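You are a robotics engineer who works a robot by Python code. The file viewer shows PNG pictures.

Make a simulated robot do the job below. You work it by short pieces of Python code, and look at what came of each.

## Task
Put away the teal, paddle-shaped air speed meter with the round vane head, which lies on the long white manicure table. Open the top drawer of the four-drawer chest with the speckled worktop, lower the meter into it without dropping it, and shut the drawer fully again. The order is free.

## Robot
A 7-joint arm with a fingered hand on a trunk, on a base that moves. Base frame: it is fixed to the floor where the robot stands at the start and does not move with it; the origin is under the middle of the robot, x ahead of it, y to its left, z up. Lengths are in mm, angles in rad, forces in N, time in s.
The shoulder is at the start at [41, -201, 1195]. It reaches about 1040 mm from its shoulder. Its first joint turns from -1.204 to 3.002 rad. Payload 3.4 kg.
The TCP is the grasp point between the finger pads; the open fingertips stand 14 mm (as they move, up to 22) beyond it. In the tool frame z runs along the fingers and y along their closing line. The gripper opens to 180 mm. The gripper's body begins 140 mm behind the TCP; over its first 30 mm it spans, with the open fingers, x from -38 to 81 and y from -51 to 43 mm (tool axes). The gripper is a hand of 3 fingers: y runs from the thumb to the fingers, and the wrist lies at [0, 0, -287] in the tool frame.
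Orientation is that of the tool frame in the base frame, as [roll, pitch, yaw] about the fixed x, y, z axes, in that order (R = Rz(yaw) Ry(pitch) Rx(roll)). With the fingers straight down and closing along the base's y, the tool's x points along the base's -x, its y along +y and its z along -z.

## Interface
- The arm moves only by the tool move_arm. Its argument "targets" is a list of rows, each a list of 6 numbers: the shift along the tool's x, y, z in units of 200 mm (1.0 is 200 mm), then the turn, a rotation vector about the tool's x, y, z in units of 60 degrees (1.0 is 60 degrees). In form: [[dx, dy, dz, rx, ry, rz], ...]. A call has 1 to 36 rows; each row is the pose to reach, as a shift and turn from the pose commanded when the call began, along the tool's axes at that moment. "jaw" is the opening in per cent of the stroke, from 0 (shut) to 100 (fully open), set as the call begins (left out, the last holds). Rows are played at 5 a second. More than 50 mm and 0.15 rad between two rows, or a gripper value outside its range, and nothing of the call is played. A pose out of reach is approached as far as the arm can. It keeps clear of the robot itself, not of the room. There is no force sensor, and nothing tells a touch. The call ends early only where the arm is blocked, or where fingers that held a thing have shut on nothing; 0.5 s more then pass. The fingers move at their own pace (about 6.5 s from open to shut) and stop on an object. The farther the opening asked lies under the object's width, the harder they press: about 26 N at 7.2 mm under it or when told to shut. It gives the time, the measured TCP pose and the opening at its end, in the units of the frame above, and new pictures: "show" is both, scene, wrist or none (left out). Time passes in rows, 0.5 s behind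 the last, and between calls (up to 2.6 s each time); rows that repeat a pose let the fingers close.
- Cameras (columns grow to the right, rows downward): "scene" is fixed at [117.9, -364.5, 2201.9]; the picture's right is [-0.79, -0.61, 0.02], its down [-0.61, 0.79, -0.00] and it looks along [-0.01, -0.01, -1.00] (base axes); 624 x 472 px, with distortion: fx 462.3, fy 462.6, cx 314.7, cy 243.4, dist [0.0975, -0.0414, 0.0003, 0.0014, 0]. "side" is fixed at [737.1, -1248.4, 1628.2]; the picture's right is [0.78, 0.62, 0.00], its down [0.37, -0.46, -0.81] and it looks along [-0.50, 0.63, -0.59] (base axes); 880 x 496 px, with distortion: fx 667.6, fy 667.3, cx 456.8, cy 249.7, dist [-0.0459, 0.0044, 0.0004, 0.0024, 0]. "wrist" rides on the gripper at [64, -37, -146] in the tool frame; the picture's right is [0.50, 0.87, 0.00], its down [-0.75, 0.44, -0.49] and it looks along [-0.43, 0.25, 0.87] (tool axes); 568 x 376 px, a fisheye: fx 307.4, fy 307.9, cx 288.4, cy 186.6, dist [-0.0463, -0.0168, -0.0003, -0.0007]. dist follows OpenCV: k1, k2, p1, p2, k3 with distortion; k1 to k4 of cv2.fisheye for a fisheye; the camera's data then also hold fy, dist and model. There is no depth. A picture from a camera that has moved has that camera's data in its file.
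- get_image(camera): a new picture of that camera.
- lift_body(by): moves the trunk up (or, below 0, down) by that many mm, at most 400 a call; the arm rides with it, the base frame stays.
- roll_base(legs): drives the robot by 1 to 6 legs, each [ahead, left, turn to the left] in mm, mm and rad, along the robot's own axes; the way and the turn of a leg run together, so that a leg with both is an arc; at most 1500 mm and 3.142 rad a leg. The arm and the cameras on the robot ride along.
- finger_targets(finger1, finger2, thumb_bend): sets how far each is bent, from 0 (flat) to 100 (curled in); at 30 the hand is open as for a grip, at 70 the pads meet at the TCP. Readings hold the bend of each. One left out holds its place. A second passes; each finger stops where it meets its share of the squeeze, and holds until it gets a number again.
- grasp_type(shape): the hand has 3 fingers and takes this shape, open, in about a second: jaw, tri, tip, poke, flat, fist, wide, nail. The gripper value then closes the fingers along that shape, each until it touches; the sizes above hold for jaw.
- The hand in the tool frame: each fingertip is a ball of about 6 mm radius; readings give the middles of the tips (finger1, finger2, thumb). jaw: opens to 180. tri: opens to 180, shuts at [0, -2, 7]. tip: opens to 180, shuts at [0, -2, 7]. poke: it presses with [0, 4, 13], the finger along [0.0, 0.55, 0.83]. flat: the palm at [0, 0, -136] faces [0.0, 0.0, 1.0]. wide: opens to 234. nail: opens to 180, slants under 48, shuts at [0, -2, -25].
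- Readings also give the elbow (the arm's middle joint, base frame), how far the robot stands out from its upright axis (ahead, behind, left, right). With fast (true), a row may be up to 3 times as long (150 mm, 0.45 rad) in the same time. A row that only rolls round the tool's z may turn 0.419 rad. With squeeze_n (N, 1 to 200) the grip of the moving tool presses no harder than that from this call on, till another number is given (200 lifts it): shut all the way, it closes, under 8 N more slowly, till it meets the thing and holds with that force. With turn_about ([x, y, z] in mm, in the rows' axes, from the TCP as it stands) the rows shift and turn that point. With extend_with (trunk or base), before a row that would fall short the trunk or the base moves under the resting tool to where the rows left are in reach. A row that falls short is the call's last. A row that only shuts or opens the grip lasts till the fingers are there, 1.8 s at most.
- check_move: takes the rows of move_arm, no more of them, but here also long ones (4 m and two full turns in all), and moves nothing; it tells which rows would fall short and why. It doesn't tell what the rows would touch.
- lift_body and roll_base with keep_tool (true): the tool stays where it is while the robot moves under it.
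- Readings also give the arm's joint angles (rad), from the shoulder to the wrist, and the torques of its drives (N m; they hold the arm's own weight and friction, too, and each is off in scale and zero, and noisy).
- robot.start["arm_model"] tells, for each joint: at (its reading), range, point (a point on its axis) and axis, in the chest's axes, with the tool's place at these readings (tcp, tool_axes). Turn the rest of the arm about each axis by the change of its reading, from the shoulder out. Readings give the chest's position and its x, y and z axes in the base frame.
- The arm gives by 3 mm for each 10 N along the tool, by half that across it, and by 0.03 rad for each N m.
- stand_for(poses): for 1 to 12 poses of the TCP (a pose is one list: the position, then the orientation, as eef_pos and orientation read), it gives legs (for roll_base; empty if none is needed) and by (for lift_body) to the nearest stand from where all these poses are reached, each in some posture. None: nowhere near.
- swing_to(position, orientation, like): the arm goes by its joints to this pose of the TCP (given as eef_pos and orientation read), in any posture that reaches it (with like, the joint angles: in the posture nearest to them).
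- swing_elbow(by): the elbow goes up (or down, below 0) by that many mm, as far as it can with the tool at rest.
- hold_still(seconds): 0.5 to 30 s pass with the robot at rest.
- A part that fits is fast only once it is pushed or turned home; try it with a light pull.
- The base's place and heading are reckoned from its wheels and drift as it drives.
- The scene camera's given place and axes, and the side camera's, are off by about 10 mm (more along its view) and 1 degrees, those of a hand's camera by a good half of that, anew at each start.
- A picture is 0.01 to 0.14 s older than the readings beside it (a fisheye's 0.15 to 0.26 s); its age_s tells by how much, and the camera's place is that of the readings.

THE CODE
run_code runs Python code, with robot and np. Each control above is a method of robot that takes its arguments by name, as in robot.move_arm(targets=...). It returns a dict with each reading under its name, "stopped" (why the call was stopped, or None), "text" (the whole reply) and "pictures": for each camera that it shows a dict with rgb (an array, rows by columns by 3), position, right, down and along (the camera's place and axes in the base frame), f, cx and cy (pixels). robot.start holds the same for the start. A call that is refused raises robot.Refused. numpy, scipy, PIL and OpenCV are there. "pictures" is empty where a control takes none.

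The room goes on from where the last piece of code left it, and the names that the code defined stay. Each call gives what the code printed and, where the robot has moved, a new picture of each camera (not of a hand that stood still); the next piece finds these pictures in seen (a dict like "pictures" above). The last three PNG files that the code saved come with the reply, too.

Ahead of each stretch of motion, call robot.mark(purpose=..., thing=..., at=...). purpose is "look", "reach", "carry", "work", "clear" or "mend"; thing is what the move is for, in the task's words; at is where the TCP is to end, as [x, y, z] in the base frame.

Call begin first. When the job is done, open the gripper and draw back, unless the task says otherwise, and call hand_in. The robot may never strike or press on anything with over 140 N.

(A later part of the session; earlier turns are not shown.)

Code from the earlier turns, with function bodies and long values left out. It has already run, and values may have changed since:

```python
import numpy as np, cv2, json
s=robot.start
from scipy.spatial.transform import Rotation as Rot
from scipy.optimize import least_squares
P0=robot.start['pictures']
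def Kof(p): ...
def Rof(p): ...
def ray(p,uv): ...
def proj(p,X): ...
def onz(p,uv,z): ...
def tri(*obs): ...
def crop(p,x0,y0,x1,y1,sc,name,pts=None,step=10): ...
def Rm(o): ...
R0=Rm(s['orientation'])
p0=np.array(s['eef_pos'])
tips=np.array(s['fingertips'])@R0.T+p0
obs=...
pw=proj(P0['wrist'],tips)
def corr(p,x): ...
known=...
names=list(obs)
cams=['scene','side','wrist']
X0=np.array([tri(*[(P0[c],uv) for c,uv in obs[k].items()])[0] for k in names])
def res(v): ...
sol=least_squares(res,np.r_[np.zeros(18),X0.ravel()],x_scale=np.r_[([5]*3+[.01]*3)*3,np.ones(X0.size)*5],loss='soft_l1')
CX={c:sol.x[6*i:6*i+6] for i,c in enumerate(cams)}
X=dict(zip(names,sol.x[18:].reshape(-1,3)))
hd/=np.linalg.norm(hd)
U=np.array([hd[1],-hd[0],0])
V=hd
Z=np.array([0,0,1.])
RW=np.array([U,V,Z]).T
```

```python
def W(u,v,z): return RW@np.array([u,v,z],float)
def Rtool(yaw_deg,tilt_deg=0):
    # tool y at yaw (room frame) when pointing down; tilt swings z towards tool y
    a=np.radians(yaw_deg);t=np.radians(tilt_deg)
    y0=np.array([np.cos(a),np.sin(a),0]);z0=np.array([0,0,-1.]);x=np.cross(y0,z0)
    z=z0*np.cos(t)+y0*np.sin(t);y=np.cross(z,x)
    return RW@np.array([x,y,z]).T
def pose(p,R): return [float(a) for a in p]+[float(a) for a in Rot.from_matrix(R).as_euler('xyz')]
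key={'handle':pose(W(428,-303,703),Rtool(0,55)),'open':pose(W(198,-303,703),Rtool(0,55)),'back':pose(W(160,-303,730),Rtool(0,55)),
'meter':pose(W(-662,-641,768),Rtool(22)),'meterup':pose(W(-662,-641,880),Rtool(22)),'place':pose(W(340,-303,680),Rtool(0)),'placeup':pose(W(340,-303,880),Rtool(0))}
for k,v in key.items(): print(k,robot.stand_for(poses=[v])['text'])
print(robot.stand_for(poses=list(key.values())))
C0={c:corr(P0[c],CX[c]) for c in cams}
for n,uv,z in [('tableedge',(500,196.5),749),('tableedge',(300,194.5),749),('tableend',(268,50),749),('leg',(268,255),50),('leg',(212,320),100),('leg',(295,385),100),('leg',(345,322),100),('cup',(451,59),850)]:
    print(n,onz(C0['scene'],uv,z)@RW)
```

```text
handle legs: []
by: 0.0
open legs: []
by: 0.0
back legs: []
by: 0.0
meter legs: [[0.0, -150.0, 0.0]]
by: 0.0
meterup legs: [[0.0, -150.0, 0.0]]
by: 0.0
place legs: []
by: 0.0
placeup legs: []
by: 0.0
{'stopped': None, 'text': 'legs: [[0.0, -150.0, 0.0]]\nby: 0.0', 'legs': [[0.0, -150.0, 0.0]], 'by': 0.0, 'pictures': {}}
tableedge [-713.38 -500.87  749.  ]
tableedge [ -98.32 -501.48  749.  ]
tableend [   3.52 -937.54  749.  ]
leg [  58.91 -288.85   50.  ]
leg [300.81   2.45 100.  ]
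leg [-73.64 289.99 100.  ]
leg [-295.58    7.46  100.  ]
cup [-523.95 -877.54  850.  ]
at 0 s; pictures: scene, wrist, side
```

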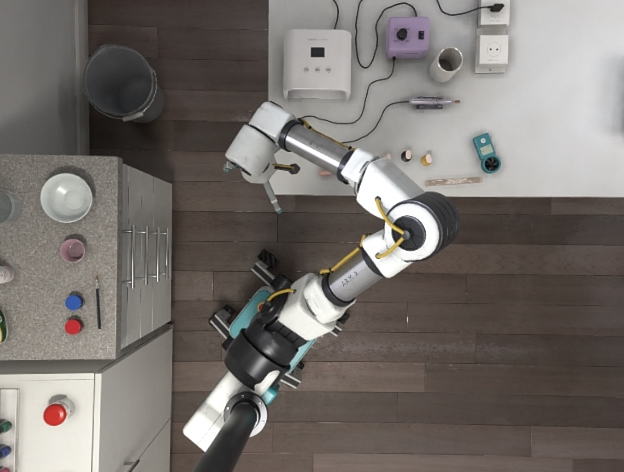

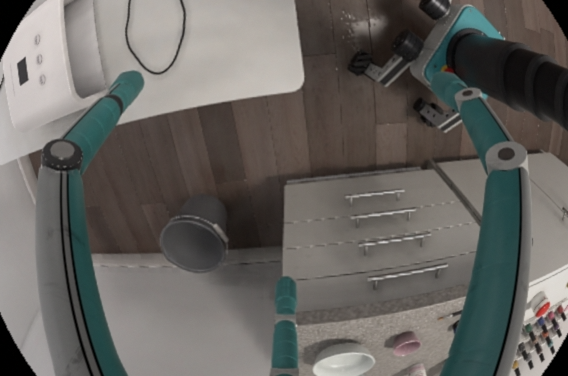

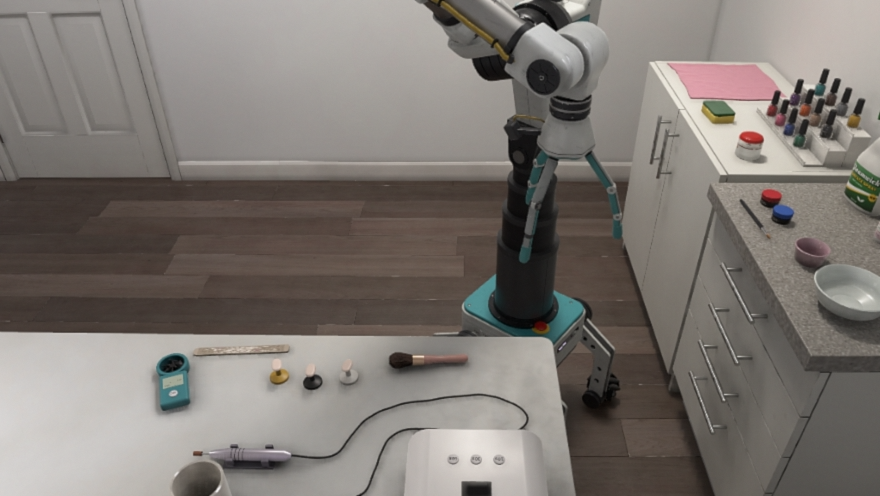

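```python
am=s['arm_model'];q0=np.array(am['at']);rng=np.array(am['range']);JP=np.array(am['point']);JA=np.array(am['axis']);JA/=np.linalg.norm(JA,axis=1)[:,None]
TA=np.array(am['tool_axes']).T;TP=np.array(am['tcp'])
def rod(a,t):
    K=np.array([[0,-a[2],a[1]],[a[2],0,-a[0]],[-a[1],a[0],0]]);return np.eye(3)+np.sin(t)*K+(1-np.cos(t))*K@K
def fk(q,cp,cR):
    R=cR.copy();t=cp.copy();pts=[];axs=[]
    for i in range(7):
        pts.append(R@JP[i]+t);axs.append(R@JA[i])
        Ri=rod(JA[i],q[i]-q0[i]);t=t+R@(JP[i]-Ri@JP[i]);R=R@Ri
    return R@TP+t,R@TA,np.array(pts),np.array(axs)
def ik(q,p,R,cp,cR,it=8,k=0.05):
    mid=rng.mean(1);hw=(rng[:,1]-rng[:,0])/2
    for n in range(it):
        tp,tR,pts,axs=fk(q,cp,cR)
        e=np.r_[(p-tp)/300,Rot.from_matrix(R@tR.T).as_rotvec()]
        J=np.r_[np.cross(axs,tp-pts).T/300,axs.T]
        Ji=J.T@np.linalg.inv(J@J.T+1e-3*np.eye(6))
        g=-((q-mid)/hw)**7*(k if n<it-3 else 0)
        q=np.clip(q+Ji@e+(np.eye(7)-Ji@J)@g,rng[:,0],rng[:,1])
    tp,tR,pts,_=fk(q,cp,cR)
    return q,np.linalg.norm(p-tp),pts
cp0=np.array(s['chest position']);cR0=np.array(s['chest axes']).T
print(fk(q0,cp0,cR0)[0])
def interp(pa,Ra,pb,Rb,n):
    rv=Rot.from_matrix(Ra.T@Rb).as_rotvec()
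    return [(pa+(pb-pa)*t,Ra@Rot.from_rotvec(rv*t).as_matrix()) for t in np.linspace(0,1,n+1)[1:]]
def sim(u,v,h,dz=0,T=55):
    Rz=rod(Z,h);b=W(u,v,dz);cp=Rz@cp0+b;cR=Rz@cR0;q=q0.copy();p,R=fk(q,cp,cR)[:2]
    seq=[('handle',W(428,-303,703),Rtool(0,T)),('open',W(198,-303,703),Rtool(0,T)),('back',W(160,-303,730),Rtool(0,T)),('up',W(100,-420,930),Rtool(0,15)),('mid',W(-200,-620,940),Rtool(10,0)),('mup',W(-662,-641,880),Rtool(22)),('meter',W(-662,-641,768),Rtool(22)),('mup',W(-662,-641,880),Rtool(22)),('mid',W(-150,-570,920),Rtool(10,0)),('pup',W(340,-303,880),Rtool(0)),('place',W(340,-303,680),Rtool(0)),('pup',W(340,-303,830),Rtool(0)),('back',W(160,-303,730),Rtool(0,T)),('handle',W(428,-303,703),Rtool(0,T))]
    print('stand',u,v,h,dz)
    for n,pb,Rb in seq:
        em=0;mm=9
        for pp,RR in interp(p,R,pb,Rb,10):
            q,e,pts=ik(q,pp,RR,cp,cR);em=max(em,e);mm=min(mm,np.min(np.minimum(q-rng[:,0],rng[:,1]-q)))
        p,R=pb,Rb;print(f'{n:7s}',q,round(em,1),round(mm,2),(pts[3]@RW).round())
sim(-91,-119,0);sim(-200,-50,0);sim(-200,0,-0.4)
```

```text
[ 304.19 -421.54 1020.15]
stand -91 -119 0 0
handle  [-1.15  2.57  0.48  2.24 -0.37 -1.35  2.38] 386.7 0.0 [ -44. -655. 1281.]
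open    [-1.15  2.57  0.29  2.51 -0.9  -2.01  1.8 ] 479.6 0.0 [ -49. -658. 1278.]
back    [-1.15  2.57  2.1   2.51 -2.86 -1.71 -3.  ] 650.5 0.0 [ -44. -641. 1326.]
up      [-1.15  2.57  2.57  2.51 -2.86 -2.01 -3.  ] 571.3 0.0 [ -57. -643. 1334.]
mid     [-0.22  0.08  0.88  2.51 -2.86 -1.88  0.15] 407.0 0.0 [-285. -293.  824.]
mup     [ 0.11  2.19 -1.89  1.44 -2.83 -0.79 -3.  ] 584.8 0.0 [-395. -556. 1394.]
meter   [ 0.24  1.99 -1.96  1.37 -2.83 -0.64 -3.  ] 0.0 0.0 [-427. -574. 1321.]
mup     [ 0.12  2.2  -1.89  1.44 -2.84 -0.79 -3.  ] 0.0 0.0 [-395. -555. 1395.]
mid     [-0.19  2.57 -0.51  2.51 -2.86 -0.34 -1.5 ] 129.7 0.0 [-228. -548. 1491.]
pup     [-0.62  2.57  0.55  1.95 -2.86 -0.54 -0.06] 205.6 0.0 [-114. -600. 1434.]
place   [-1.15  2.57  0.95  1.7  -1.57  0.88 -2.23] 353.2 0.0 [ -36. -649. 1293.]
pup     [-1.15  2.57  1.13  1.72 -1.4   1.12 -2.34] 293.1 0.0 [ -35. -647. 1298.]
back    [-1.15  2.57  0.38  2.51 -2.86  2.01 -0.02] 454.5 0.0 [ -46. -657. 1280.]
handle  [-1.15  2.57  0.83  2.28 -2.86  1.4  -0.86] 463.3 0.0 [ -38. -651. 1290.]
stand -200 -50 0 0
handle  [-1.15  2.57  0.56  1.93 -0.35 -0.95  2.42] 381.1 0.0 [-151. -585. 1283.]
open    [-1.15  2.57  0.3   2.23 -0.59 -1.31  2.42] 390.6 0.0 [-157. -589. 1278.]
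back    [-1.15  2.57  0.25  2.31 -0.62 -1.34  2.39] 294.4 0.0 [-159. -589. 1278.]
up      [-0.55  2.57  0.48  2.49  1.5  -0.57  0.97] 187.1 0.0 [-237. -523. 1448.]
mid     [ 0.35  2.09 -0.47  2.39  1.83 -1.12 -0.26] 11.9 0.0 [-513. -494. 1374.]
mup     [ 0.98  2.42 -1.64  1.84  1.97 -0.97 -1.76] 0.0 0.11 [-627. -328. 1358.]
meter   [ 1.03  2.25 -1.89  1.78  1.89 -0.73 -1.71] 0.0 0.16 [-628. -379. 1312.]
mup     [ 0.96  2.42 -1.64  1.84  1.99 -0.95 -1.76] 0.0 0.15 [-624. -331. 1362.]
mid     [ 0.38  1.78 -0.36  2.49  1.66 -1.39  0.02] 7.5 0.0 [-512. -542. 1269.]
pup     [ 1.43  0.08 -1.39  1.5   1.35 -1.72  0.73] 0.0 0.01 [  12. -465. 1121.]
place   [ 1.25  0.03 -1.65  1.28  1.22 -1.38  0.65] 0.0 0.33 [   6. -435. 1046.]
pup     [ 1.47  0.09 -1.56  1.48  1.4  -1.55  0.74] 0.0 0.44 [  11. -469. 1130.]
back    [ 0.71  0.86 -1.78  2.18 -0.52 -0.87  1.44] 0.0 0.25 [-328. -548.  971.]
handle  [ 0.92  0.31 -1.66  1.49 -0.1  -0.67  1.3 ] 0.0 0.38 [-117. -474.  945.]
stand -200 0 -0.4 0
handle  [-1.15  2.57  0.62  2.51 -0.6  -1.11  2.2 ] 465.8 0.0 [-362. -512. 1284.]
open    [-1.15  2.57  0.5   2.09 -0.65 -0.93  2.3 ] 450.3 0.0 [-365. -512. 1282.]
back    [-1.15  2.57  0.47  2.14 -0.67 -0.9   2.29] 353.4 0.0 [-366. -512. 1281.]
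up      [-1.14  2.57  1.19  2.14  1.59 -1.01  0.58] 248.3 0.0 [-354. -506. 1305.]
mid     [-0.81  2.19  0.78  2.01  1.85 -1.25 -0.37] 11.3 0.0 [-514. -460. 1332.]
mup     [-0.54  1.22  0.85  1.69  1.31 -1.8  -1.58] 0.0 0.2 [-697. -282. 1095.]
meter   [-0.58  1.22  0.6   1.62  1.29 -1.51 -1.59] 0.0 0.24 [-697. -276. 1086.]
mup     [-0.61  1.24  0.88  1.69  1.33 -1.77 -1.58] 0.0 0.24 [-701. -280. 1104.]
mid     [-0.8   2.32  0.74  2.11  1.85 -1.11 -0.19] 0.0 0.23 [-471. -467. 1356.]
pup     [-1.15  2.57  1.33  1.77  1.71 -1.22  0.8 ] 411.3 0.0 [-353. -506. 1304.]
place   [-1.15  2.57  1.05  1.82  1.41 -0.94  0.99] 504.7 0.0 [-355. -509. 1296.]
pup     [-1.15  2.57  1.26  1.79  1.65 -1.15  0.83] 497.1 0.0 [-353. -507. 1302.]
back    [-1.15  2.57  0.47  2.14 -0.67 -0.9   2.28] 402.8 0.0 [-366. -512. 1281.]
handle  [-1.15  2.57  0.59  2.51 -0.63 -1.11  2.23] 465.8 0.0 [-363. -512. 1284.]
at 0 s; pictures: none, as the robot has not moved
```

```python
def rows_of(path,p,R):
    return [[float(a) for a in np.r_[R.T@(pp-p)/200,Rot.from_matrix(R.T@RR).as_rotvec()/np.radians(60)]] for pp,RR in path]
def chk(u,v,h,seq):
    Rz=rod(Z,h);b=W(u,v,0)
    path=[(Rz.T@(pp-b),Rz.T@RR) for n,pp,RR in seq]
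    r=robot.check_move(targets=rows_of(path,p0,R0));print(u,v,h,r['text'])
    return r
T=55
seq=[('pre',W(340,-303,765),Rtool(0,T)),('handle',W(428,-303,703),Rtool(0,T)),('open',W(198,-303,703),Rtool(0,T)),('back',W(160,-303,730),Rtool(0,T)),('up',W(100,-420,930),Rtool(0,15)),('mid',W(-200,-620,940),Rtool(10,0)),('mup',W(-662,-641,880),Rtool(22)),('meter',W(-662,-641,768),Rtool(22)),('mup',W(-662,-641,880),Rtool(22)),('mid',W(-150,-600,920),Rtool(10,0)),('pup',W(340,-303,880),Rtool(0)),('place',W(340,-303,680),Rtool(0))]
for st in [(0,0,0),(-91,-119,0),(-200,-50,0),(-200,0,0),(-250,0,0.3),(-200,0,-0.4)]:
    try: r=chk(*st,seq)
    except Exception as e: print(st,e)
print(r.keys())
```

```text
0 0 0 would fall short: row 5, 6, 11, 12 (row 5: joint 4 at its end (1 is at the shoulder); short by 155.0 mm and 0.471 rad; another posture of the arm reaches the last pose; with extend_with the robot looks for a place from which the rows are in reach)
fingertips at the last pose, as now bent (base frame): [[440.0, 61.0, 675.0], [541.0, -71.0, 676.0], [376.0, -92.0, 675.0]]
-91 -119 0 would fall short: row 1, 2, 3, 5, 6, 7, 8, 9, 10, 11, 12 (row 1: the arm would meet the robot's body; short by 16.0 mm and 0.035 rad; another posture of the arm reaches the last pose; with extend_with the robot looks for a place from which the rows are in reach)
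fingertips at the last pose, as now bent (base frame): [[441.0, 211.0, 676.0], [541.0, 78.0, 676.0], [376.0, 57.0, 675.0]]
-200 -50 0 would fall short: row 5, 6, 11, 12 (row 5: joint 6, 7 at its end (1 is at the shoulder); short by 83.0 mm and 0.244 rad; another posture of the arm reaches the last pose; with extend_with the robot looks for a place from which the rows are in reach)
fingertips at the last pose, as now bent (base frame): [[569.0, 222.0, 676.0], [670.0, 89.0, 676.0], [505.0, 68.0, 676.0]]
-200 0 0 would fall short: row 5, 6, 11, 12 (row 5: joint 6, 7 at its end (1 is at the shoulder); short by 68.0 mm and 0.209 rad; another posture of the arm reaches the last pose; with extend_with the robot looks for a place from which the rows are in reach)
fingertips at the last pose, as now bent (base frame): [[600.0, 182.0, 676.0], [700.0, 50.0, 676.0], [535.0, 29.0, 676.0]]
-250 0 0.3 would fall short: row 5, 6, 11, 12 (row 5: joint 6, 7 at its end (1 is at the shoulder); short by 74.0 mm and 0.227 rad; another posture of the arm reaches the last pose; with extend_with the robot looks for a place from which the rows are in reach)
fingertips at the last pose, as now bent (base frame): [[673.0, 13.0, 676.0], [730.0, -143.0, 676.0], [566.0, -114.0, 676.0]]
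-200 0 -0.4 would fall short: row 5, 6, 11, 12 (row 5: joint 6, 7 at its end (1 is at the shoulder); short by 33.0 mm and 0.105 rad; the last pose is in reach with the trunk moved by -100.0 mm; with extend_with the robot looks for a place from which the rows are in reach)
fingertips at the last pose, as now bent (base frame): [[482.0, 402.0, 676.0], [626.0, 319.0, 676.0], [482.0, 235.0, 676.0]]
dict_keys(['stopped', 'text', 'would fall short', 'fingertips at the last pose, as now bent (base frame)', 'pictures'])
at 0 s; pictures: scene, wrist, side
```

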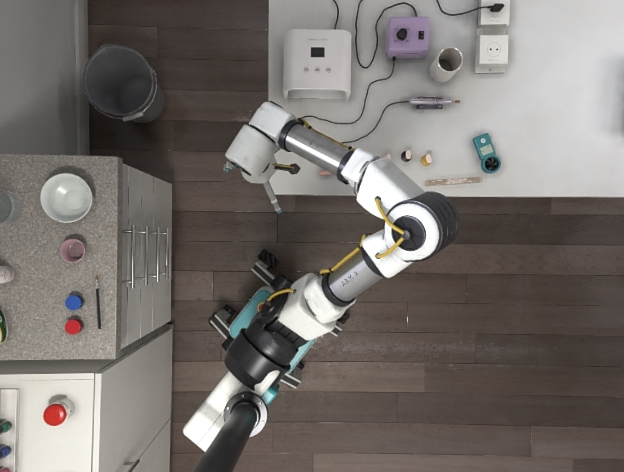

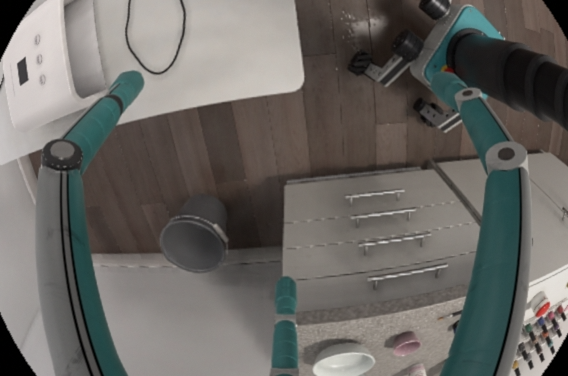

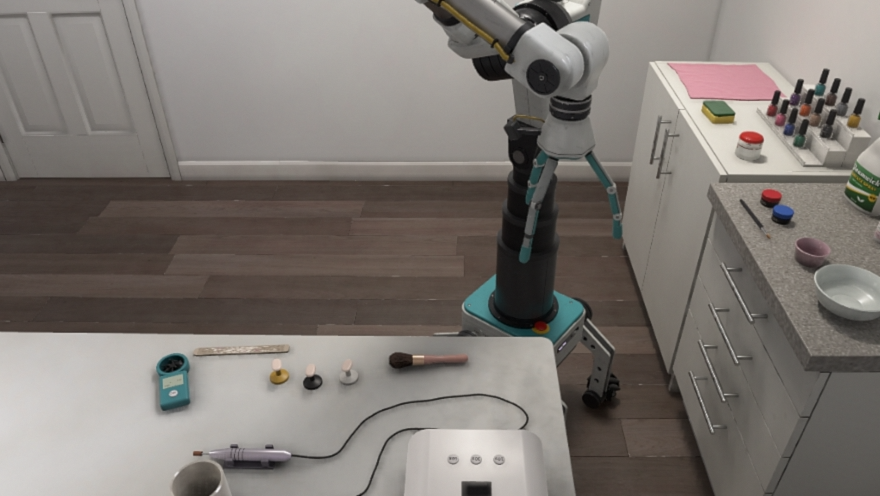

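```python
from scipy.optimize import lsq_linear
mid=rng.mean(1);hw=(rng[:,1]-rng[:,0])/2
def ik(q,p,R,cp,cR,it=5,k=0.06):
    for n in range(it):
        tp,tR,pts,axs=fk(q,cp,cR)
        e=np.r_[(p-tp)/300,Rot.from_matrix(R@tR.T).as_rotvec()]
        J=np.r_[np.cross(axs,tp-pts).T/300,axs.T]
        g=-((q-mid)/hw)**5*(k if n<it-2 else 0)
        lam=0.03
        r=lsq_linear(np.r_[J,lam*np.eye(7)],np.r_[e,lam*g],bounds=(np.maximum(rng[:,0]-q,-.15)-1e-9,np.minimum(rng[:,1]-q,.15)+1e-9),method='bvls')
        q=q+r.x
    tp,tR,pts,_=fk(q,cp,cR)
    return q,np.linalg.norm(p-tp),pts
print(fk(q0,cp0,cR0)[1],R0, Rtool(52.8))
sim(-200,0,0);sim(-200,0,-0.4);sim(-200,50,-0.4,-60)
```

```text
[[-1. -0.  0.]
 [-0.  1. -0.]
 [-0. -0. -1.]] [[-1. -0. -0.]
 [-0.  1. -0.]
 [ 0. -0. -1.]] [[-1. -0.  0.]
 [-0.  1.  0.]
 [ 0.  0. -1.]]
stand -200 0 0 0
handle  [-1.15  2.57  0.5   1.95 -0.4  -0.36  2.35] 213.1 -0.0 [-153. -536. 1282.]
open    [-1.15  2.57  0.21  2.13 -0.75 -0.62  2.61] 196.2 -0.0 [-160. -540. 1277.]
back    [-1.15  2.57  0.16  2.2  -0.76 -0.73  2.58] 96.0 -0.0 [-161. -540. 1277.]
up      [-0.52  2.56  0.4   2.4   1.63 -0.53  0.75] 46.1 -0.0 [-246. -472. 1450.]
mid     [ 0.27  2.05 -0.41  2.23  1.86 -1.15 -0.37] 0.0 0.09 [-502. -460. 1364.]
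mup     [ 0.89  2.3  -1.58  1.68  2.07 -0.98 -1.81] 0.0 0.23 [-611. -328. 1354.]
meter   [ 1.02  2.14 -1.83  1.62  1.97 -0.8  -1.77] 0.0 0.28 [-617. -364. 1293.]
mup     [ 1.02  2.31 -1.59  1.69  1.97 -1.05 -1.77] 0.0 0.26 [-627. -314. 1332.]
mid     [ 0.03  2.09 -0.21  2.35  1.81 -1.04 -0.16] 0.0 0.15 [-462. -478. 1379.]
pup     [-1.15  2.57  1.12  2.04  1.63 -0.95  0.76] 106.7 -0.0 [-144. -528. 1298.]
place   [-1.15  2.57  0.71  2.1   1.3  -0.54  0.93] 188.6 -0.0 [-149. -533. 1287.]
pup     [-1.15  2.57  1.02  2.06  1.56 -0.84  0.79] 182.8 -0.0 [-145. -529. 1295.]
back    [-1.15  2.57  0.16  2.2  -0.76 -0.73  2.58] 104.2 -0.0 [-161. -540. 1277.]
handle  [-1.15  2.57  0.52  1.88 -0.53 -0.25  2.5 ] 210.8 -0.0 [-152. -536. 1282.]
stand -200 0 -0.4 0
handle  [-1.15  2.57  0.69  2.17 -0.12 -0.28  1.84] 358.7 -0.0 [-361. -511. 1286.]
open    [-1.15  2.57  0.45  2.17 -0.79 -0.36  2.41] 339.3 -0.0 [-366. -512. 1281.]
back    [-1.15  2.57  0.42  2.2  -0.78 -0.42  2.39] 189.4 -0.0 [-367. -512. 1280.]
up      [-1.15  2.57  1.2   2.2   1.55 -0.99  0.57] 129.0 -0.0 [-354. -508. 1300.]
mid     [-0.83  2.18  0.81  2.01  1.84 -1.26 -0.36] 3.1 -0.0 [-516. -461. 1327.]
mup     [-0.52  1.22  0.83  1.68  1.3  -1.81 -1.59] 0.0 0.19 [-696. -282. 1091.]
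meter   [-0.55  1.2   0.59  1.61  1.27 -1.53 -1.6 ] 0.0 0.23 [-695. -275. 1080.]
mup     [-0.57  1.23  0.86  1.69  1.32 -1.79 -1.58] 0.0 0.22 [-699. -281. 1098.]
mid     [ 1.08  0.88 -0.85  2.12  1.4  -1.97 -0.15] 0.0 0.02 [-481. -480. 1073.]
pup     [ 1.59 -0.4  -1.59  1.02  1.52 -1.55  0.38] 1.1 -0.0 [ -28. -342. 1176.]
place   [ 1.19 -0.4  -1.65  0.88  1.18 -1.35  0.29] 16.7 -0.0 [ -46. -312. 1045.]
pup     [ 1.48 -0.4  -1.6   1.01  1.43 -1.51  0.37] 15.1 -0.0 [ -30. -339. 1140.]
back    [ 0.56  0.58 -1.45  2.06  0.04 -0.69  0.64] 0.0 0.14 [-432. -369.  897.]
handle  [ 0.78 -0.1  -1.46  1.21  0.27 -0.54  0.54] 0.0 0.3 [-169. -319.  910.]
stand -200 50 -0.4 -60
handle  [-1.15  2.57  0.74  2.01 -0.12 -0.09  1.86] 313.1 -0.0 [-360. -461. 1227.]
open    [-1.15  2.57  0.55  2.04 -0.87 -0.21  2.55] 295.0 -0.0 [-364. -462. 1223.]
back    [-1.15  2.57  0.51  2.11 -0.82 -0.32  2.47] 139.5 -0.0 [-365. -462. 1222.]
up      [-1.15  2.57  1.35  2.04  1.71 -1.15  0.39] 76.0 -0.0 [-353. -456. 1245.]
mid     [-0.84  2.22  0.92  1.8   1.93 -1.4  -0.51] 0.0 0.02 [-501. -414. 1276.]
mup     [-0.4   1.42  0.72  1.49  1.41 -1.8  -1.62] 0.0 0.21 [-685. -281. 1092.]
meter   [-0.45  1.39  0.5   1.47  1.42 -1.53 -1.62] 0.0 0.23 [-686. -274. 1075.]
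mup     [-0.4   1.42  0.72  1.49  1.41 -1.8  -1.62] 0.0 0.21 [-685. -281. 1092.]
mid     [-0.69  2.42  0.67  1.92  2.07 -1.15 -0.41] 0.0 0.15 [-449. -401. 1338.]
pup     [-1.15  2.57  1.26  2.18  1.57 -0.82  0.58] 211.0 -0.0 [-353. -457. 1242.]
place   [-1.15  2.57  0.9   2.18  1.37 -0.51  0.58] 279.2 -0.0 [-357. -460. 1231.]
pup     [-1.15  2.57  1.16  2.17  1.55 -0.72  0.55] 279.4 -0.0 [-354. -458. 1239.]
back    [-1.15  2.57  0.51  2.11 -0.82 -0.33  2.47] 205.2 -0.0 [-365. -462. 1222.]
handle  [-1.15  2.57  0.75  2.14  0.01 -0.28  1.74] 315.0 -0.0 [-360. -461. 1227.]
at 0 s; pictures: none, as the robot has not moved
```

```python
def chest(u,v,h,dz=0):
    Rz=rod(Z,h);return Rz@cp0+W(u,v,dz),Rz@cR0
def best(qi,p,R,cp,cR,wq=0.0):
    def f(q):
        tp,tR,pts,_=fk(q,cp,cR)
        return np.r_[(p-tp)/10,Rot.from_matrix(R@tR.T).as_rotvec()*30,((q-mid)/hw)**3*.5,(q-qi)*wq]
    r=least_squares(f,np.clip(qi,rng[:,0]+1e-3,rng[:,1]-1e-3),bounds=(rng[:,0],rng[:,1]))
    tp,tR,pts,_=fk(r.x,cp,cR);return r.x,np.linalg.norm(tp-p),pts
def sim2(u,v,h,dz=0,seq=seq,q=None):
    cp,cR=chest(u,v,h,dz)
    p,R=seq[0][1:]
    if q is None: q=best(np.array([0.8,0.5,-1.4,1.8,-0.1,-0.7,1.2]),p,R,cp,cR,0.03)[0]
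    print('stand',u,v,h,dz)
    for n,pb,Rb in seq:
        em=0;mm=9
        for pp,RR in interp(p,R,pb,Rb,10):
            q,e,pts=ik(q,pp,RR,cp,cR);em=max(em,e);mm=min(mm,np.min(np.minimum(q-rng[:,0],rng[:,1]-q)))
        p,R=pb,Rb;print(f'{n:7s}',q,round(em,1),round(mm,2),(pts[3]@RW).round())
for st in [(0,0,0),(-170,0,0),(-200,0,0),(-180,0,-0.25)]: sim2(*st)
```

```text
stand 0 0 0 0
pre     [ 0.42  1.   -1.37  2.29 -0.35 -0.75  1.15] 0.0 0.22 [-205. -481.  976.]
handle  [ 0.49  0.75 -1.36  1.99 -0.27 -0.68  1.1 ] 0.0 0.25 [-131. -453.  921.]
open    [-0.18  1.2  -1.03  2.18 -1.03 -0.46  1.65] 0.0 0.33 [-319. -449. 1032.]
back    [-0.27  1.35 -0.99  2.25 -1.2  -0.5   1.86] 0.0 0.27 [-329. -467. 1085.]
up      [-0.02  2.51 -0.48  2.46 -0.93  0.31  2.75] 6.8 -0.0 [-189. -409. 1494.]
mid     [ 0.58  2.33 -1.2   1.87 -0.98  0.97  1.81] 0.0 0.09 [-357. -358. 1413.]
mup     [ 1.31  2.03 -2.35  0.43 -0.51  1.34  0.31] 0.0 0.21 [-423. -378. 1222.]
meter   [ 2.13  1.97 -2.52  0.03 -1.08  1.37  0.21] 1.3 -0.0 [-391. -411. 1111.]
mup     [ 1.6   2.06 -1.91  0.34 -1.21  1.47  0.36] 0.3 0.01 [-426. -374. 1192.]
mid     [ 0.9   2.16 -1.2   1.94 -1.29  1.19  2.12] 0.0 0.21 [-397. -374. 1331.]
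pup     [-0.87  2.57  0.54  1.87 -0.81  0.76  3.  ] 50.5 -0.0 [  19. -513. 1369.]
place   [-1.15  2.57  0.43  1.83 -0.94  0.42  3.  ] 91.1 -0.0 [  46. -537. 1281.]
stand -170 0 0 0
pre     [ 0.51  0.54 -1.14  1.99  0.04 -0.86  0.73] 0.0 0.53 [-237. -418.  888.]
handle  [ 0.58  0.33 -1.16  1.59  0.04 -0.69  0.69] 0.0 0.56 [-162. -379.  875.]
open    [ 0.12  0.77 -1.04  2.11 -0.24 -0.65  0.82] 0.0 0.4 [-383. -402.  900.]
back    [ 0.05  0.87 -1.02  2.23 -0.28 -0.66  0.87] 0.0 0.28 [-417. -414.  927.]
up      [ 2.46  0.93 -2.5   2.47  1.5  -0.89  0.75] 12.3 -0.0 [-291. -535. 1357.]
mid     [ 2.17  1.8  -1.92  2.25  1.58 -1.77 -0.35] 0.0 0.03 [-525. -462. 1156.]
mup     [ 1.73  2.35 -1.64  1.62  1.51 -1.56 -1.76] 0.0 0.2 [-634. -274. 1172.]
meter   [ 1.7   2.29 -1.94  1.55  1.54 -1.24 -1.76] 0.0 0.22 [-629. -292. 1170.]
mup     [ 1.48  2.33 -1.64  1.62  1.67 -1.38 -1.76] 0.0 0.23 [-632. -279. 1232.]
mid     [ 0.53  1.8  -0.54  2.29  1.68 -1.38 -0.23] 0.0 0.21 [-493. -483. 1271.]
pup     [ 1.42  0.22 -1.36  1.6   1.35 -1.73  0.7 ] 0.0 0.09 [   8. -453. 1116.]
place   [ 1.24  0.17 -1.63  1.4   1.2  -1.39  0.62] 0.0 0.32 [   2. -426. 1043.]
stand -200 0 0 0
pre     [ 0.56  0.48 -1.15  1.91  0.07 -0.86  0.71] 0.0 0.61 [-239. -413.  887.]
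handle  [ 0.63  0.26 -1.17  1.49  0.07 -0.66  0.68] 0.0 0.64 [-164. -370.  880.]
open    [ 0.2   0.71 -1.07  2.06 -0.19 -0.67  0.79] 0.0 0.45 [-385. -401.  890.]
back    [ 0.14  0.81 -1.05  2.2  -0.21 -0.7   0.83] 0.0 0.32 [-419. -413.  912.]
up      [ 1.2   0.99 -1.07  2.4   1.33 -1.62  0.66] 0.0 0.0 [-300. -562. 1109.]
mid     [ 1.16  1.73 -1.04  2.23  1.66 -1.57 -0.3 ] 0.0 0.09 [-540. -478. 1225.]
mup     [ 1.24  2.32 -1.62  1.7   1.81 -1.21 -1.71] 0.0 0.24 [-649. -293. 1287.]
meter   [ 1.31  2.2  -1.9   1.63  1.77 -0.97 -1.7 ] 0.0 0.25 [-643. -330. 1252.]
mup     [ 1.2   2.32 -1.61  1.7   1.84 -1.18 -1.72] 0.0 0.25 [-645. -296. 1295.]
mid     [ 0.26  1.72 -0.24  2.26  1.65 -1.45 -0.17] 0.0 0.22 [-503. -503. 1249.]
pup     [ 1.46  0.15 -1.41  1.46  1.38 -1.69  0.64] 0.0 0.03 [  -2. -436. 1132.]
place   [ 1.26  0.09 -1.64  1.24  1.24 -1.36  0.55] 0.0 0.36 [  -5. -402. 1050.]
stand -180 0 -0.25 0
pre     [ 0.65  0.31 -1.29  1.83  0.16 -0.83  0.59] 0.0 0.68 [-248. -378.  885.]
handle  [ 0.69  0.08 -1.31  1.4   0.17 -0.63  0.55] 0.0 0.48 [-169. -337.  885.]
open    [ 0.37  0.6  -1.26  2.02 -0.03 -0.67  0.61] 0.0 0.49 [-395. -361.  878.]
back    [ 0.33  0.7  -1.24  2.16 -0.03 -0.7   0.62] 0.0 0.35 [-432. -369.  895.]
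up      [ 1.26  0.7  -1.15  2.28  1.31 -1.67  0.57] 0.0 0.1 [-306. -530. 1092.]
mid     [ 1.36  1.36 -1.17  2.13  1.59 -1.71 -0.32] 0.0 0.2 [-534. -473. 1177.]
mup     [ 1.22  2.02 -1.44  1.67  1.73 -1.3  -1.65] 0.0 0.34 [-672. -284. 1256.]
meter   [ 1.16  1.91 -1.67  1.6   1.74 -1.01 -1.65] 0.0 0.55 [-659. -321. 1238.]
mup     [ 1.15  2.03 -1.41  1.67  1.76 -1.27 -1.65] 0.0 0.54 [-669. -286. 1267.]
mid     [ 0.85  1.09 -0.58  2.14  1.41 -1.96 -0.22] 0.0 0.04 [-475. -487. 1076.]
pup     [ 1.54 -0.13 -1.53  1.32  1.46 -1.6   0.54] 0.0 0.03 [ -15. -401. 1160.]
place   [ 1.28 -0.21 -1.73  1.07  1.3  -1.33  0.43] 0.0 0.2 [ -12. -359. 1060.]
at 0 s; pictures: none, as the robot has not moved
```

```python
T=45
seq=[('pre',W(345,-303,790),Rtool(0,T)),('handle',W(428,-303,707),Rtool(0,T)),('open',W(198,-303,707),Rtool(0,T)),('back',W(160,-303,745),Rtool(0,T)),('up',W(120,-400,840),Rtool(3,25)),('up2',W(0,-550,865),Rtool(6,8)),('mid',W(-250,-650,865),Rtool(12,0)),('mup',W(-650,-641,850),Rtool(22)),('meter',W(-662,-641,768),Rtool(22)),('mup',W(-662,-641,850),Rtool(22)),('mid',W(-150,-620,865),Rtool(10,0)),('pup',W(330,-303,850),Rtool(0)),('place',W(330,-303,680),Rtool(0))]
for st in [(-180,20,-0.25),(-180,50,0),(-180,60,-0.2),(-150,60,-0.3)]:
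    try: r=chk(*st,seq)
    except Exception as e: print(st,e)
    sim2(*st,seq=seq)
```

```text
-180 20 -0.25 would fall short: row 12 (row 12: joint 6, 7 at its end (1 is at the shoulder); short by 250.0 mm and 0.07 rad; another posture of the arm reaches the last pose; with extend_with the robot looks for a place from which the rows are in reach)
fingertips at the last pose, as now bent (base frame): [[533.0, 289.0, 676.0], [663.0, 186.0, 676.0], [509.0, 125.0, 676.0]]
stand -180 20 -0.25 0
pre     [ 0.88  0.3  -1.37  1.85  0.43 -1.03  0.62] 0.0 0.66 [-204. -406.  940.]
handle  [ 0.86  0.07 -1.4   1.39  0.42 -0.8   0.53] 0.0 0.48 [-136. -354.  929.]
open    [ 0.59  0.61 -1.37  2.07  0.2  -0.89  0.62] 0.0 0.44 [-358. -393.  909.]
back    [ 0.57  0.71 -1.34  2.24  0.22 -0.95  0.62] 0.0 0.28 [-393. -402.  926.]
up      [ 1.05  0.79 -1.25  2.28  0.99 -1.35  0.45] 0.0 0.2 [-354. -488. 1039.]
up2     [ 1.28  0.97 -1.26  2.04  1.39 -1.53  0.03] 0.0 0.24 [-403. -505. 1118.]
mid     [ 1.28  1.42 -1.29  1.98  1.49 -1.52 -0.55] 0.0 0.45 [-552. -440. 1172.]
mup     [ 1.17  1.95 -1.46  1.61  1.73 -1.23 -1.64] 0.0 0.51 [-663. -290. 1250.]
meter   [ 1.11  1.86 -1.62  1.52  1.77 -1.02 -1.68] 0.0 0.62 [-651. -319. 1234.]
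mup     [ 1.11  1.95 -1.43  1.58  1.77 -1.21 -1.67] 0.0 0.61 [-660. -293. 1257.]
mid     [ 0.88  1.11 -0.75  2.    1.33 -1.8  -0.34] 0.0 0.21 [-477. -467. 1080.]
pup     [ 1.43 -0.09 -1.47  1.33  1.34 -1.64  0.5 ] 0.0 0.13 [ -28. -388. 1121.]
place   [ 1.25 -0.16 -1.67  1.1   1.24 -1.37  0.41] 0.0 0.24 [ -26. -351. 1050.]
-180 50 0 would fall short: row 12, 13 (row 12: joint 2, 7 at its end (1 is at the shoulder); short by 250.0 mm and 0.087 rad; another posture of the arm reaches the last pose; with extend_with the robot looks for a place from which the rows are in reach)
fingertips at the last pose, as now bent (base frame): [[606.0, 124.0, 676.0], [706.0, -8.0, 676.0], [542.0, -29.0, 676.0]]
stand -180 50 0 0
pre     [ 0.78  0.58 -1.2   1.98  0.4  -1.03  0.68] 0.0 0.54 [-200. -422.  946.]
handle  [ 0.79  0.36 -1.24  1.55  0.38 -0.83  0.6 ] 0.0 0.57 [-133. -374.  924.]
open    [ 0.41  0.85 -1.17  2.15  0.12 -0.82  0.75] 0.0 0.37 [-350. -414.  940.]
back    [ 0.38  0.97 -1.15  2.3   0.12 -0.86  0.78] 0.0 0.21 [-384. -427.  970.]
up      [ 0.88  1.14 -1.08  2.38  1.01 -1.24  0.47] 0.0 0.11 [-358. -492. 1078.]
up2     [ 1.05  1.32 -1.04  2.12  1.43 -1.47 -0.  ] 0.0 0.15 [-403. -494. 1141.]
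mid     [ 0.95  1.78 -1.11  1.99  1.61 -1.32 -0.62] 0.0 0.39 [-525. -421. 1239.]
mup     [ 1.1   2.15 -1.64  1.48  1.95 -1.1  -1.81] 0.0 0.41 [-601. -309. 1288.]
meter   [ 1.23  2.05 -1.87  1.38  1.94 -0.97 -1.85] 0.0 0.42 [-597. -333. 1247.]
mup     [ 1.2   2.16 -1.66  1.45  1.9  -1.15 -1.83] 0.0 0.41 [-608. -303. 1273.]
mid     [ 0.25  1.6  -0.32  2.04  1.53 -1.43 -0.36] 0.0 0.4 [-478. -460. 1202.]
pup     [ 1.25  0.22 -1.19  1.53  1.16 -1.82  0.53] 0.0 0.05 [ -18. -396. 1060.]
place   [ 1.16  0.2  -1.47  1.33  1.11 -1.46  0.47] 0.0 0.23 [ -26. -379. 1020.]
-180 60 -0.2 every row is in reach
fingertips at the last pose, as now bent (base frame): [[577.0, 236.0, 676.0], [702.0, 126.0, 676.0], [544.0, 73.0, 676.0]]
stand -180 60 -0.2 0
pre     [ 0.87  0.38 -1.3   1.84  0.49 -1.    0.56] 0.0 0.67 [-211. -384.  946.]
handle  [ 0.87  0.15 -1.34  1.39  0.49 -0.78  0.47] 0.0 0.55 [-139. -333.  932.]
open    [ 0.57  0.69 -1.28  2.06  0.28 -0.83  0.57] 0.0 0.46 [-363. -370.  922.]
back    [ 0.56  0.8  -1.25  2.22  0.3  -0.89  0.58] 0.0 0.3 [-399. -380.  943.]
up      [ 1.04  0.88 -1.2   2.23  1.05 -1.3   0.36] 0.0 0.23 [-362. -458. 1052.]
up2     [ 1.26  1.02 -1.21  1.96  1.41 -1.53 -0.06] 0.0 0.3 [-398. -471. 1121.]
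mid     [ 1.25  1.43 -1.25  1.86  1.5  -1.52 -0.63] 0.0 0.48 [-533. -414. 1172.]
mup     [ 1.14  1.91 -1.45  1.46  1.78 -1.24 -1.7 ] 0.0 0.52 [-639. -289. 1245.]
meter   [ 1.09  1.81 -1.61  1.36  1.85 -1.05 -1.77] 0.0 0.67 [-625. -317. 1226.]
mup     [ 1.1   1.91 -1.43  1.42  1.81 -1.23 -1.74] 0.0 0.66 [-638. -291. 1249.]
mid     [ 0.87  1.14 -0.73  1.89  1.33 -1.78 -0.43] 0.0 0.23 [-464. -439. 1088.]
pup     [ 1.39 -0.   -1.39  1.32  1.28 -1.68  0.43] 0.0 0.14 [ -32. -363. 1107.]
place   [ 1.24 -0.07 -1.6   1.08  1.21 -1.38  0.34] 0.0 0.33 [ -29. -329. 1044.]
-150 60 -0.3 every row is in reach
fingertips at the last pose, as now bent (base frame): [[533.0, 268.0, 676.0], [668.0, 171.0, 676.0], [517.0, 102.0, 676.0]]
stand -150 60 -0.3 0
pre     [ 0.87  0.35 -1.33  1.87  0.51 -1.    0.52] 0.0 0.64 [-213. -372.  942.]
handle  [ 0.86  0.12 -1.37  1.43  0.49 -0.79  0.43] 0.0 0.52 [-139. -325.  927.]
open    [ 0.59  0.67 -1.32  2.07  0.32 -0.83  0.5 ] 0.0 0.44 [-366. -351.  920.]
back    [ 0.58  0.78 -1.29  2.23  0.34 -0.88  0.51] 0.0 0.28 [-403. -359.  942.]
up      [ 1.06  0.83 -1.23  2.24  1.07 -1.3   0.32] 0.0 0.23 [-364. -441. 1051.]
up2     [ 1.3   0.95 -1.26  1.94  1.41 -1.53 -0.11] 0.0 0.3 [-394. -455. 1121.]
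mid     [ 1.32  1.33 -1.3   1.81  1.49 -1.54 -0.69] 0.0 0.46 [-520. -399. 1165.]
mup     [ 1.19  1.77 -1.4   1.36  1.72 -1.32 -1.75] 0.0 0.49 [-624. -283. 1220.]
meter   [ 1.08  1.69 -1.52  1.25  1.8  -1.12 -1.82] 0.0 0.71 [-609. -308. 1203.]
mup     [ 1.11  1.77 -1.35  1.33  1.75 -1.31 -1.79] 0.0 0.7 [-622. -285. 1224.]
mid     [ 1.02  1.09 -0.89  1.86  1.34 -1.75 -0.47] 0.0 0.25 [-457. -424. 1095.]
pup     [ 1.39 -0.05 -1.41  1.37  1.29 -1.69  0.43] 0.0 0.19 [ -32. -363. 1104.]
place   [ 1.23 -0.1  -1.64  1.15  1.2  -1.39  0.35] 0.0 0.3 [ -29. -331. 1043.]
at 0 s; pictures: scene, wrist, side
```

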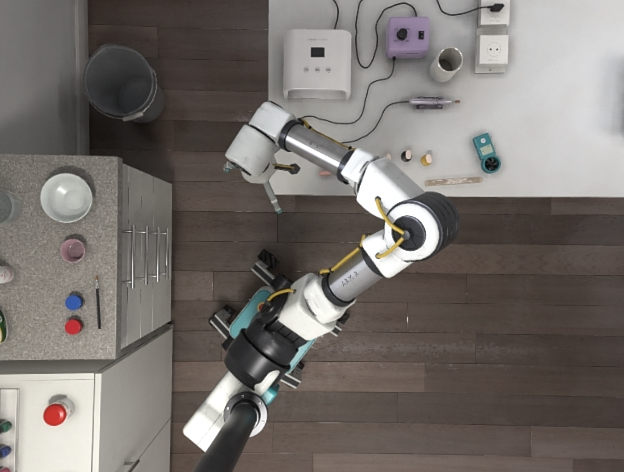

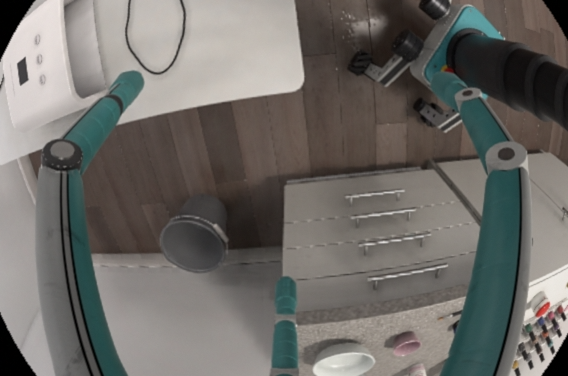

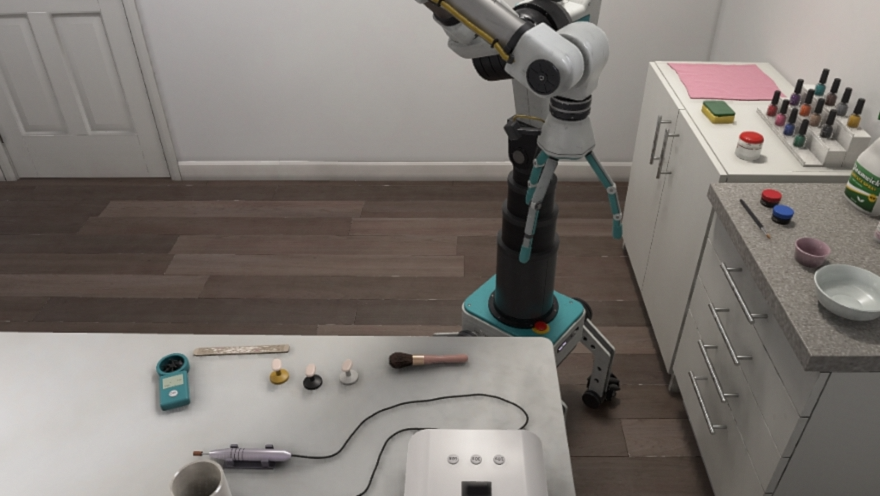

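```python
th=-0.3;b=W(-150,60,0)
Vm=np.array([[np.sin(th),-(1-np.cos(th))],[1-np.cos(th),np.sin(th)]])/th
al=np.linalg.solve(Vm,b[:2]);print(al,b)
robot.mark(purpose='reach',thing='top drawer of the four-drawer chest',at=[float(a) for a in rod(Z,th)@p0+b])
r=robot.roll_base(legs=[[float(al[0]),float(al[1]),th]]);print(r['text']);last=r
cp=np.array(r['chest position']);cR=np.array(r['chest axes']).T;q=np.array(r['joint angles'])
qp,e,pts=best(np.array([0.87,0.35,-1.33,1.87,0.51,-1.,0.52]),W(330,-303,805),Rtool(0,45),cp,cR,0.1);print(qp,e)
for t in np.linspace(0,1,11):
    tp,tR,pts,_=fk(q+(qp-q)*t,cp,cR);print((tp@RW).round(),(pts[3]@RW).round(),(pts[5]@RW).round())
```

```text
[-148.13  -65.98] [-155.74  -42.94    0.  ]
time: 2.0
eef_pos: [3.4, -545.6, 1016.2]
orientation: [3.138, -0.002, 2.823]
grip_width: 180.0
shape: jaw
bend: [30.0, 30.0, 30.0]
fingertips: [[82.6, 47.9, 7.2], [-83.3, 48.5, 7.1], [-0.2, -95.1, 7.6]]
joint angles: [0.408, 2.344, -0.572, 2.155, -0.983, 1.119, 1.658]
joint torques: [6.15, 12.16, 5.1, -3.56, 0.96, 0.18, -0.12]
elbow: [-324.8, -502.8, 1446.8]
trunk travel left (down, up): [-302.0, 240.0]
robot x, y, heading: [-153.8, -45.2, -0.319]
stands out: [398.0, 288.0, 260.0, 578.0]
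chest position: [-135.0, -56.7, 1195.9]
chest axes: [[0.9473, -0.3124, -0.0714], [0.3135, 0.9496, 0.0056], [0.066, -0.0277, 0.9974]]
[ 0.89  0.37 -1.34  1.93  0.52 -1.03  0.53] 0.010318580628166086
[-323. -431. 1020.] [-562. -203. 1446.] [-323. -430. 1307.]
[-222. -449. 1004.] [-594. -237. 1384.] [-331. -453. 1269.]
[-133. -476. 1014.] [-609. -272. 1316.] [-327. -474. 1226.]
[ -63. -510. 1030.] [-608. -304. 1246.] [-308. -491. 1179.]
[  -6. -546. 1036.] [-589. -334. 1178.] [-273. -501. 1131.]
[  46. -575. 1022.] [-555. -360. 1115.] [-224. -503. 1087.]
[ 103. -584.  986.] [-506. -380. 1059.] [-162. -493. 1049.]
[ 167. -563.  936.] [-445. -393. 1013.] [ -90. -469. 1021.]
[ 234. -506.  883.] [-376. -397.  979.] [ -14. -429. 1005.]
[ 292. -416.  837.] [-302. -393.  957.] [  60. -374. 1001.]
[ 330. -303.  805.] [-226. -378.  947.] [ 127. -303. 1008.]
at 2 s; pictures: scene, wrist, side
```

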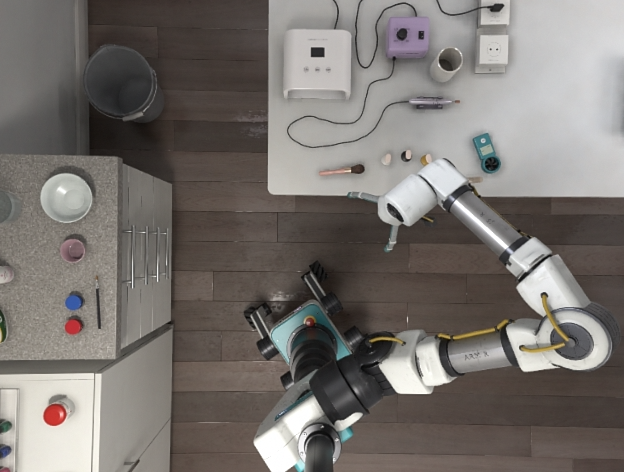

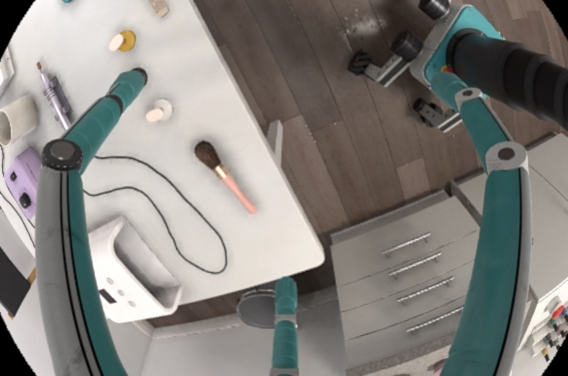

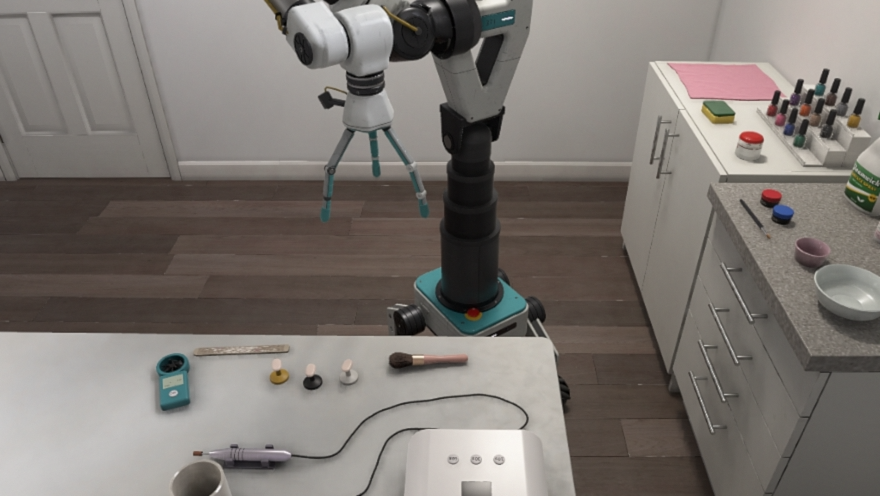

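```python
P1=dict(seen);r1=last
def cur(r): return np.array(r['eef_pos']),Rm(r['orientation'])
def tipsof(r):
    p,R=cur(r);return np.array(r['fingertips'])@R.T+p
def show(r):
    p,R=cur(r);print('t',r['time'],'stopped',r['stopped'],'tcpW',p@RW,'grip',r['grip_width'],'bend',r['bend']);print(' tips',r['fingertips']);print(' q',r['joint angles'],'tau',r['joint torques'],'elbowW',np.array(r['elbow'])@RW, 'chest',r['chest position'])
def fl(p): return [float(a) for a in p]
print(proj(C0['side'],tipsof(r1)),proj(C0['scene'],tipsof(r1)))
tg=pose(W(315,-303,818),Rtool(0,45))
robot.mark(purpose='reach',thing='handle of the top drawer',at=fl(W(428,-303,707)))
r=robot.swing_to(position=tg[:3],orientation=tg[3:],like=fl(qp));show(r);last=r
```

```text
[[371.73 171.84]
 [418.39 211.98]
 [319.2  215.78]] [[390.46 248.67]
 [353.92 194.59]
 [419.28 190.11]]
t 7.5 stopped None tcpW [ 315.24 -303.32  817.2 ] grip 180.0 bend [30.0, 30.0, 30.0]
 tips [[82.6, 47.9, 7.2], [-83.3, 48.5, 7.1], [-0.2, -95.1, 7.6]]
 q [0.871, 0.394, -1.306, 2.0, 0.52, -1.075, 0.527] tau [20.34, -1.15, 6.59, 7.68, -1.29, 0.48, -0.04] elbowW [-236.39 -381.39  947.7 ] chest [-132.3, -55.1, 1196.7]
at 7 s; pictures: scene, wrist, side
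```

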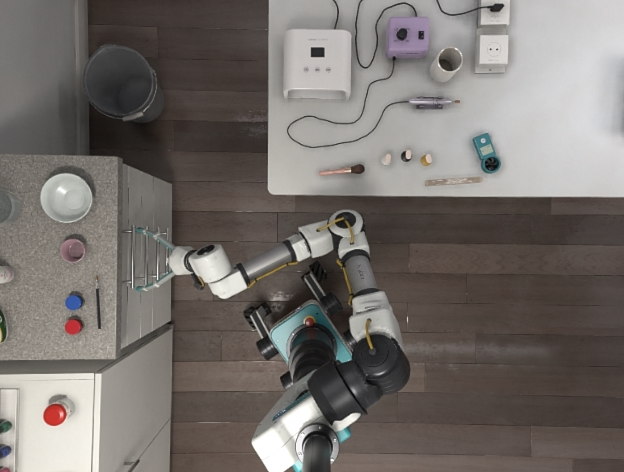

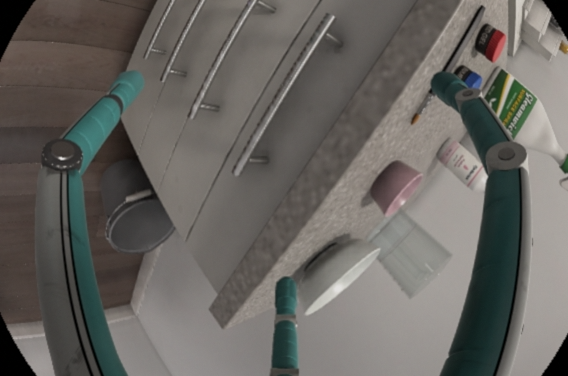

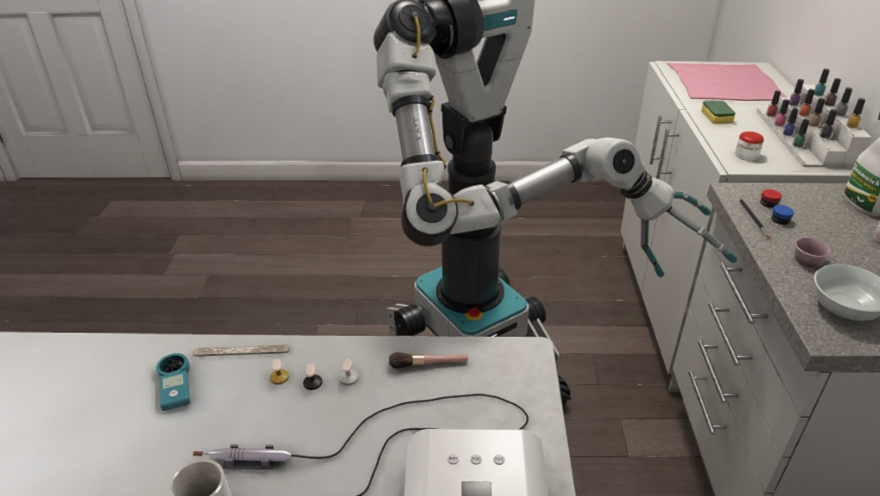

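```python
P2=dict(seen);r2=last
cw=corr(P2['wrist'],CX['wrist'])
ks=['h1n','h1f','h2n','h3n','h4n','p1n','p1f','wtn','wtnb','btip']
print(dict(zip(ks,proj(cw,[X[k] for k in ks]).round(1).tolist())))
crop(P2['wrist'],130,0,440,340,4,'a.png',pts=proj(cw,[X[k] for k in ks]),step=20)
crop(P2['side'],630,180,750,290,7,'b.png',pts=proj(C0['side'],tipsof(r2)))
crop(P1['side'],310,120,440,230,7,'c.png',pts=proj(C0['side'],tipsof(r1)))
```

```text
{'h1n': [241.9, 173.3], 'h1f': [339.3, 12.7], 'h2n': [194.9, 116.8], 'h3n': [165.2, 80.1], 'h4n': [147.2, 57.0], 'p1n': [271.8, 160.2], 'p1f': [345.5, 42.7], 'wtn': [228.4, 329.3], 'wtnb': [213.6, 309.6], 'btip': [417.9, 123.3]}
at 7 s; pictures: a.png, b.png, c.png
```

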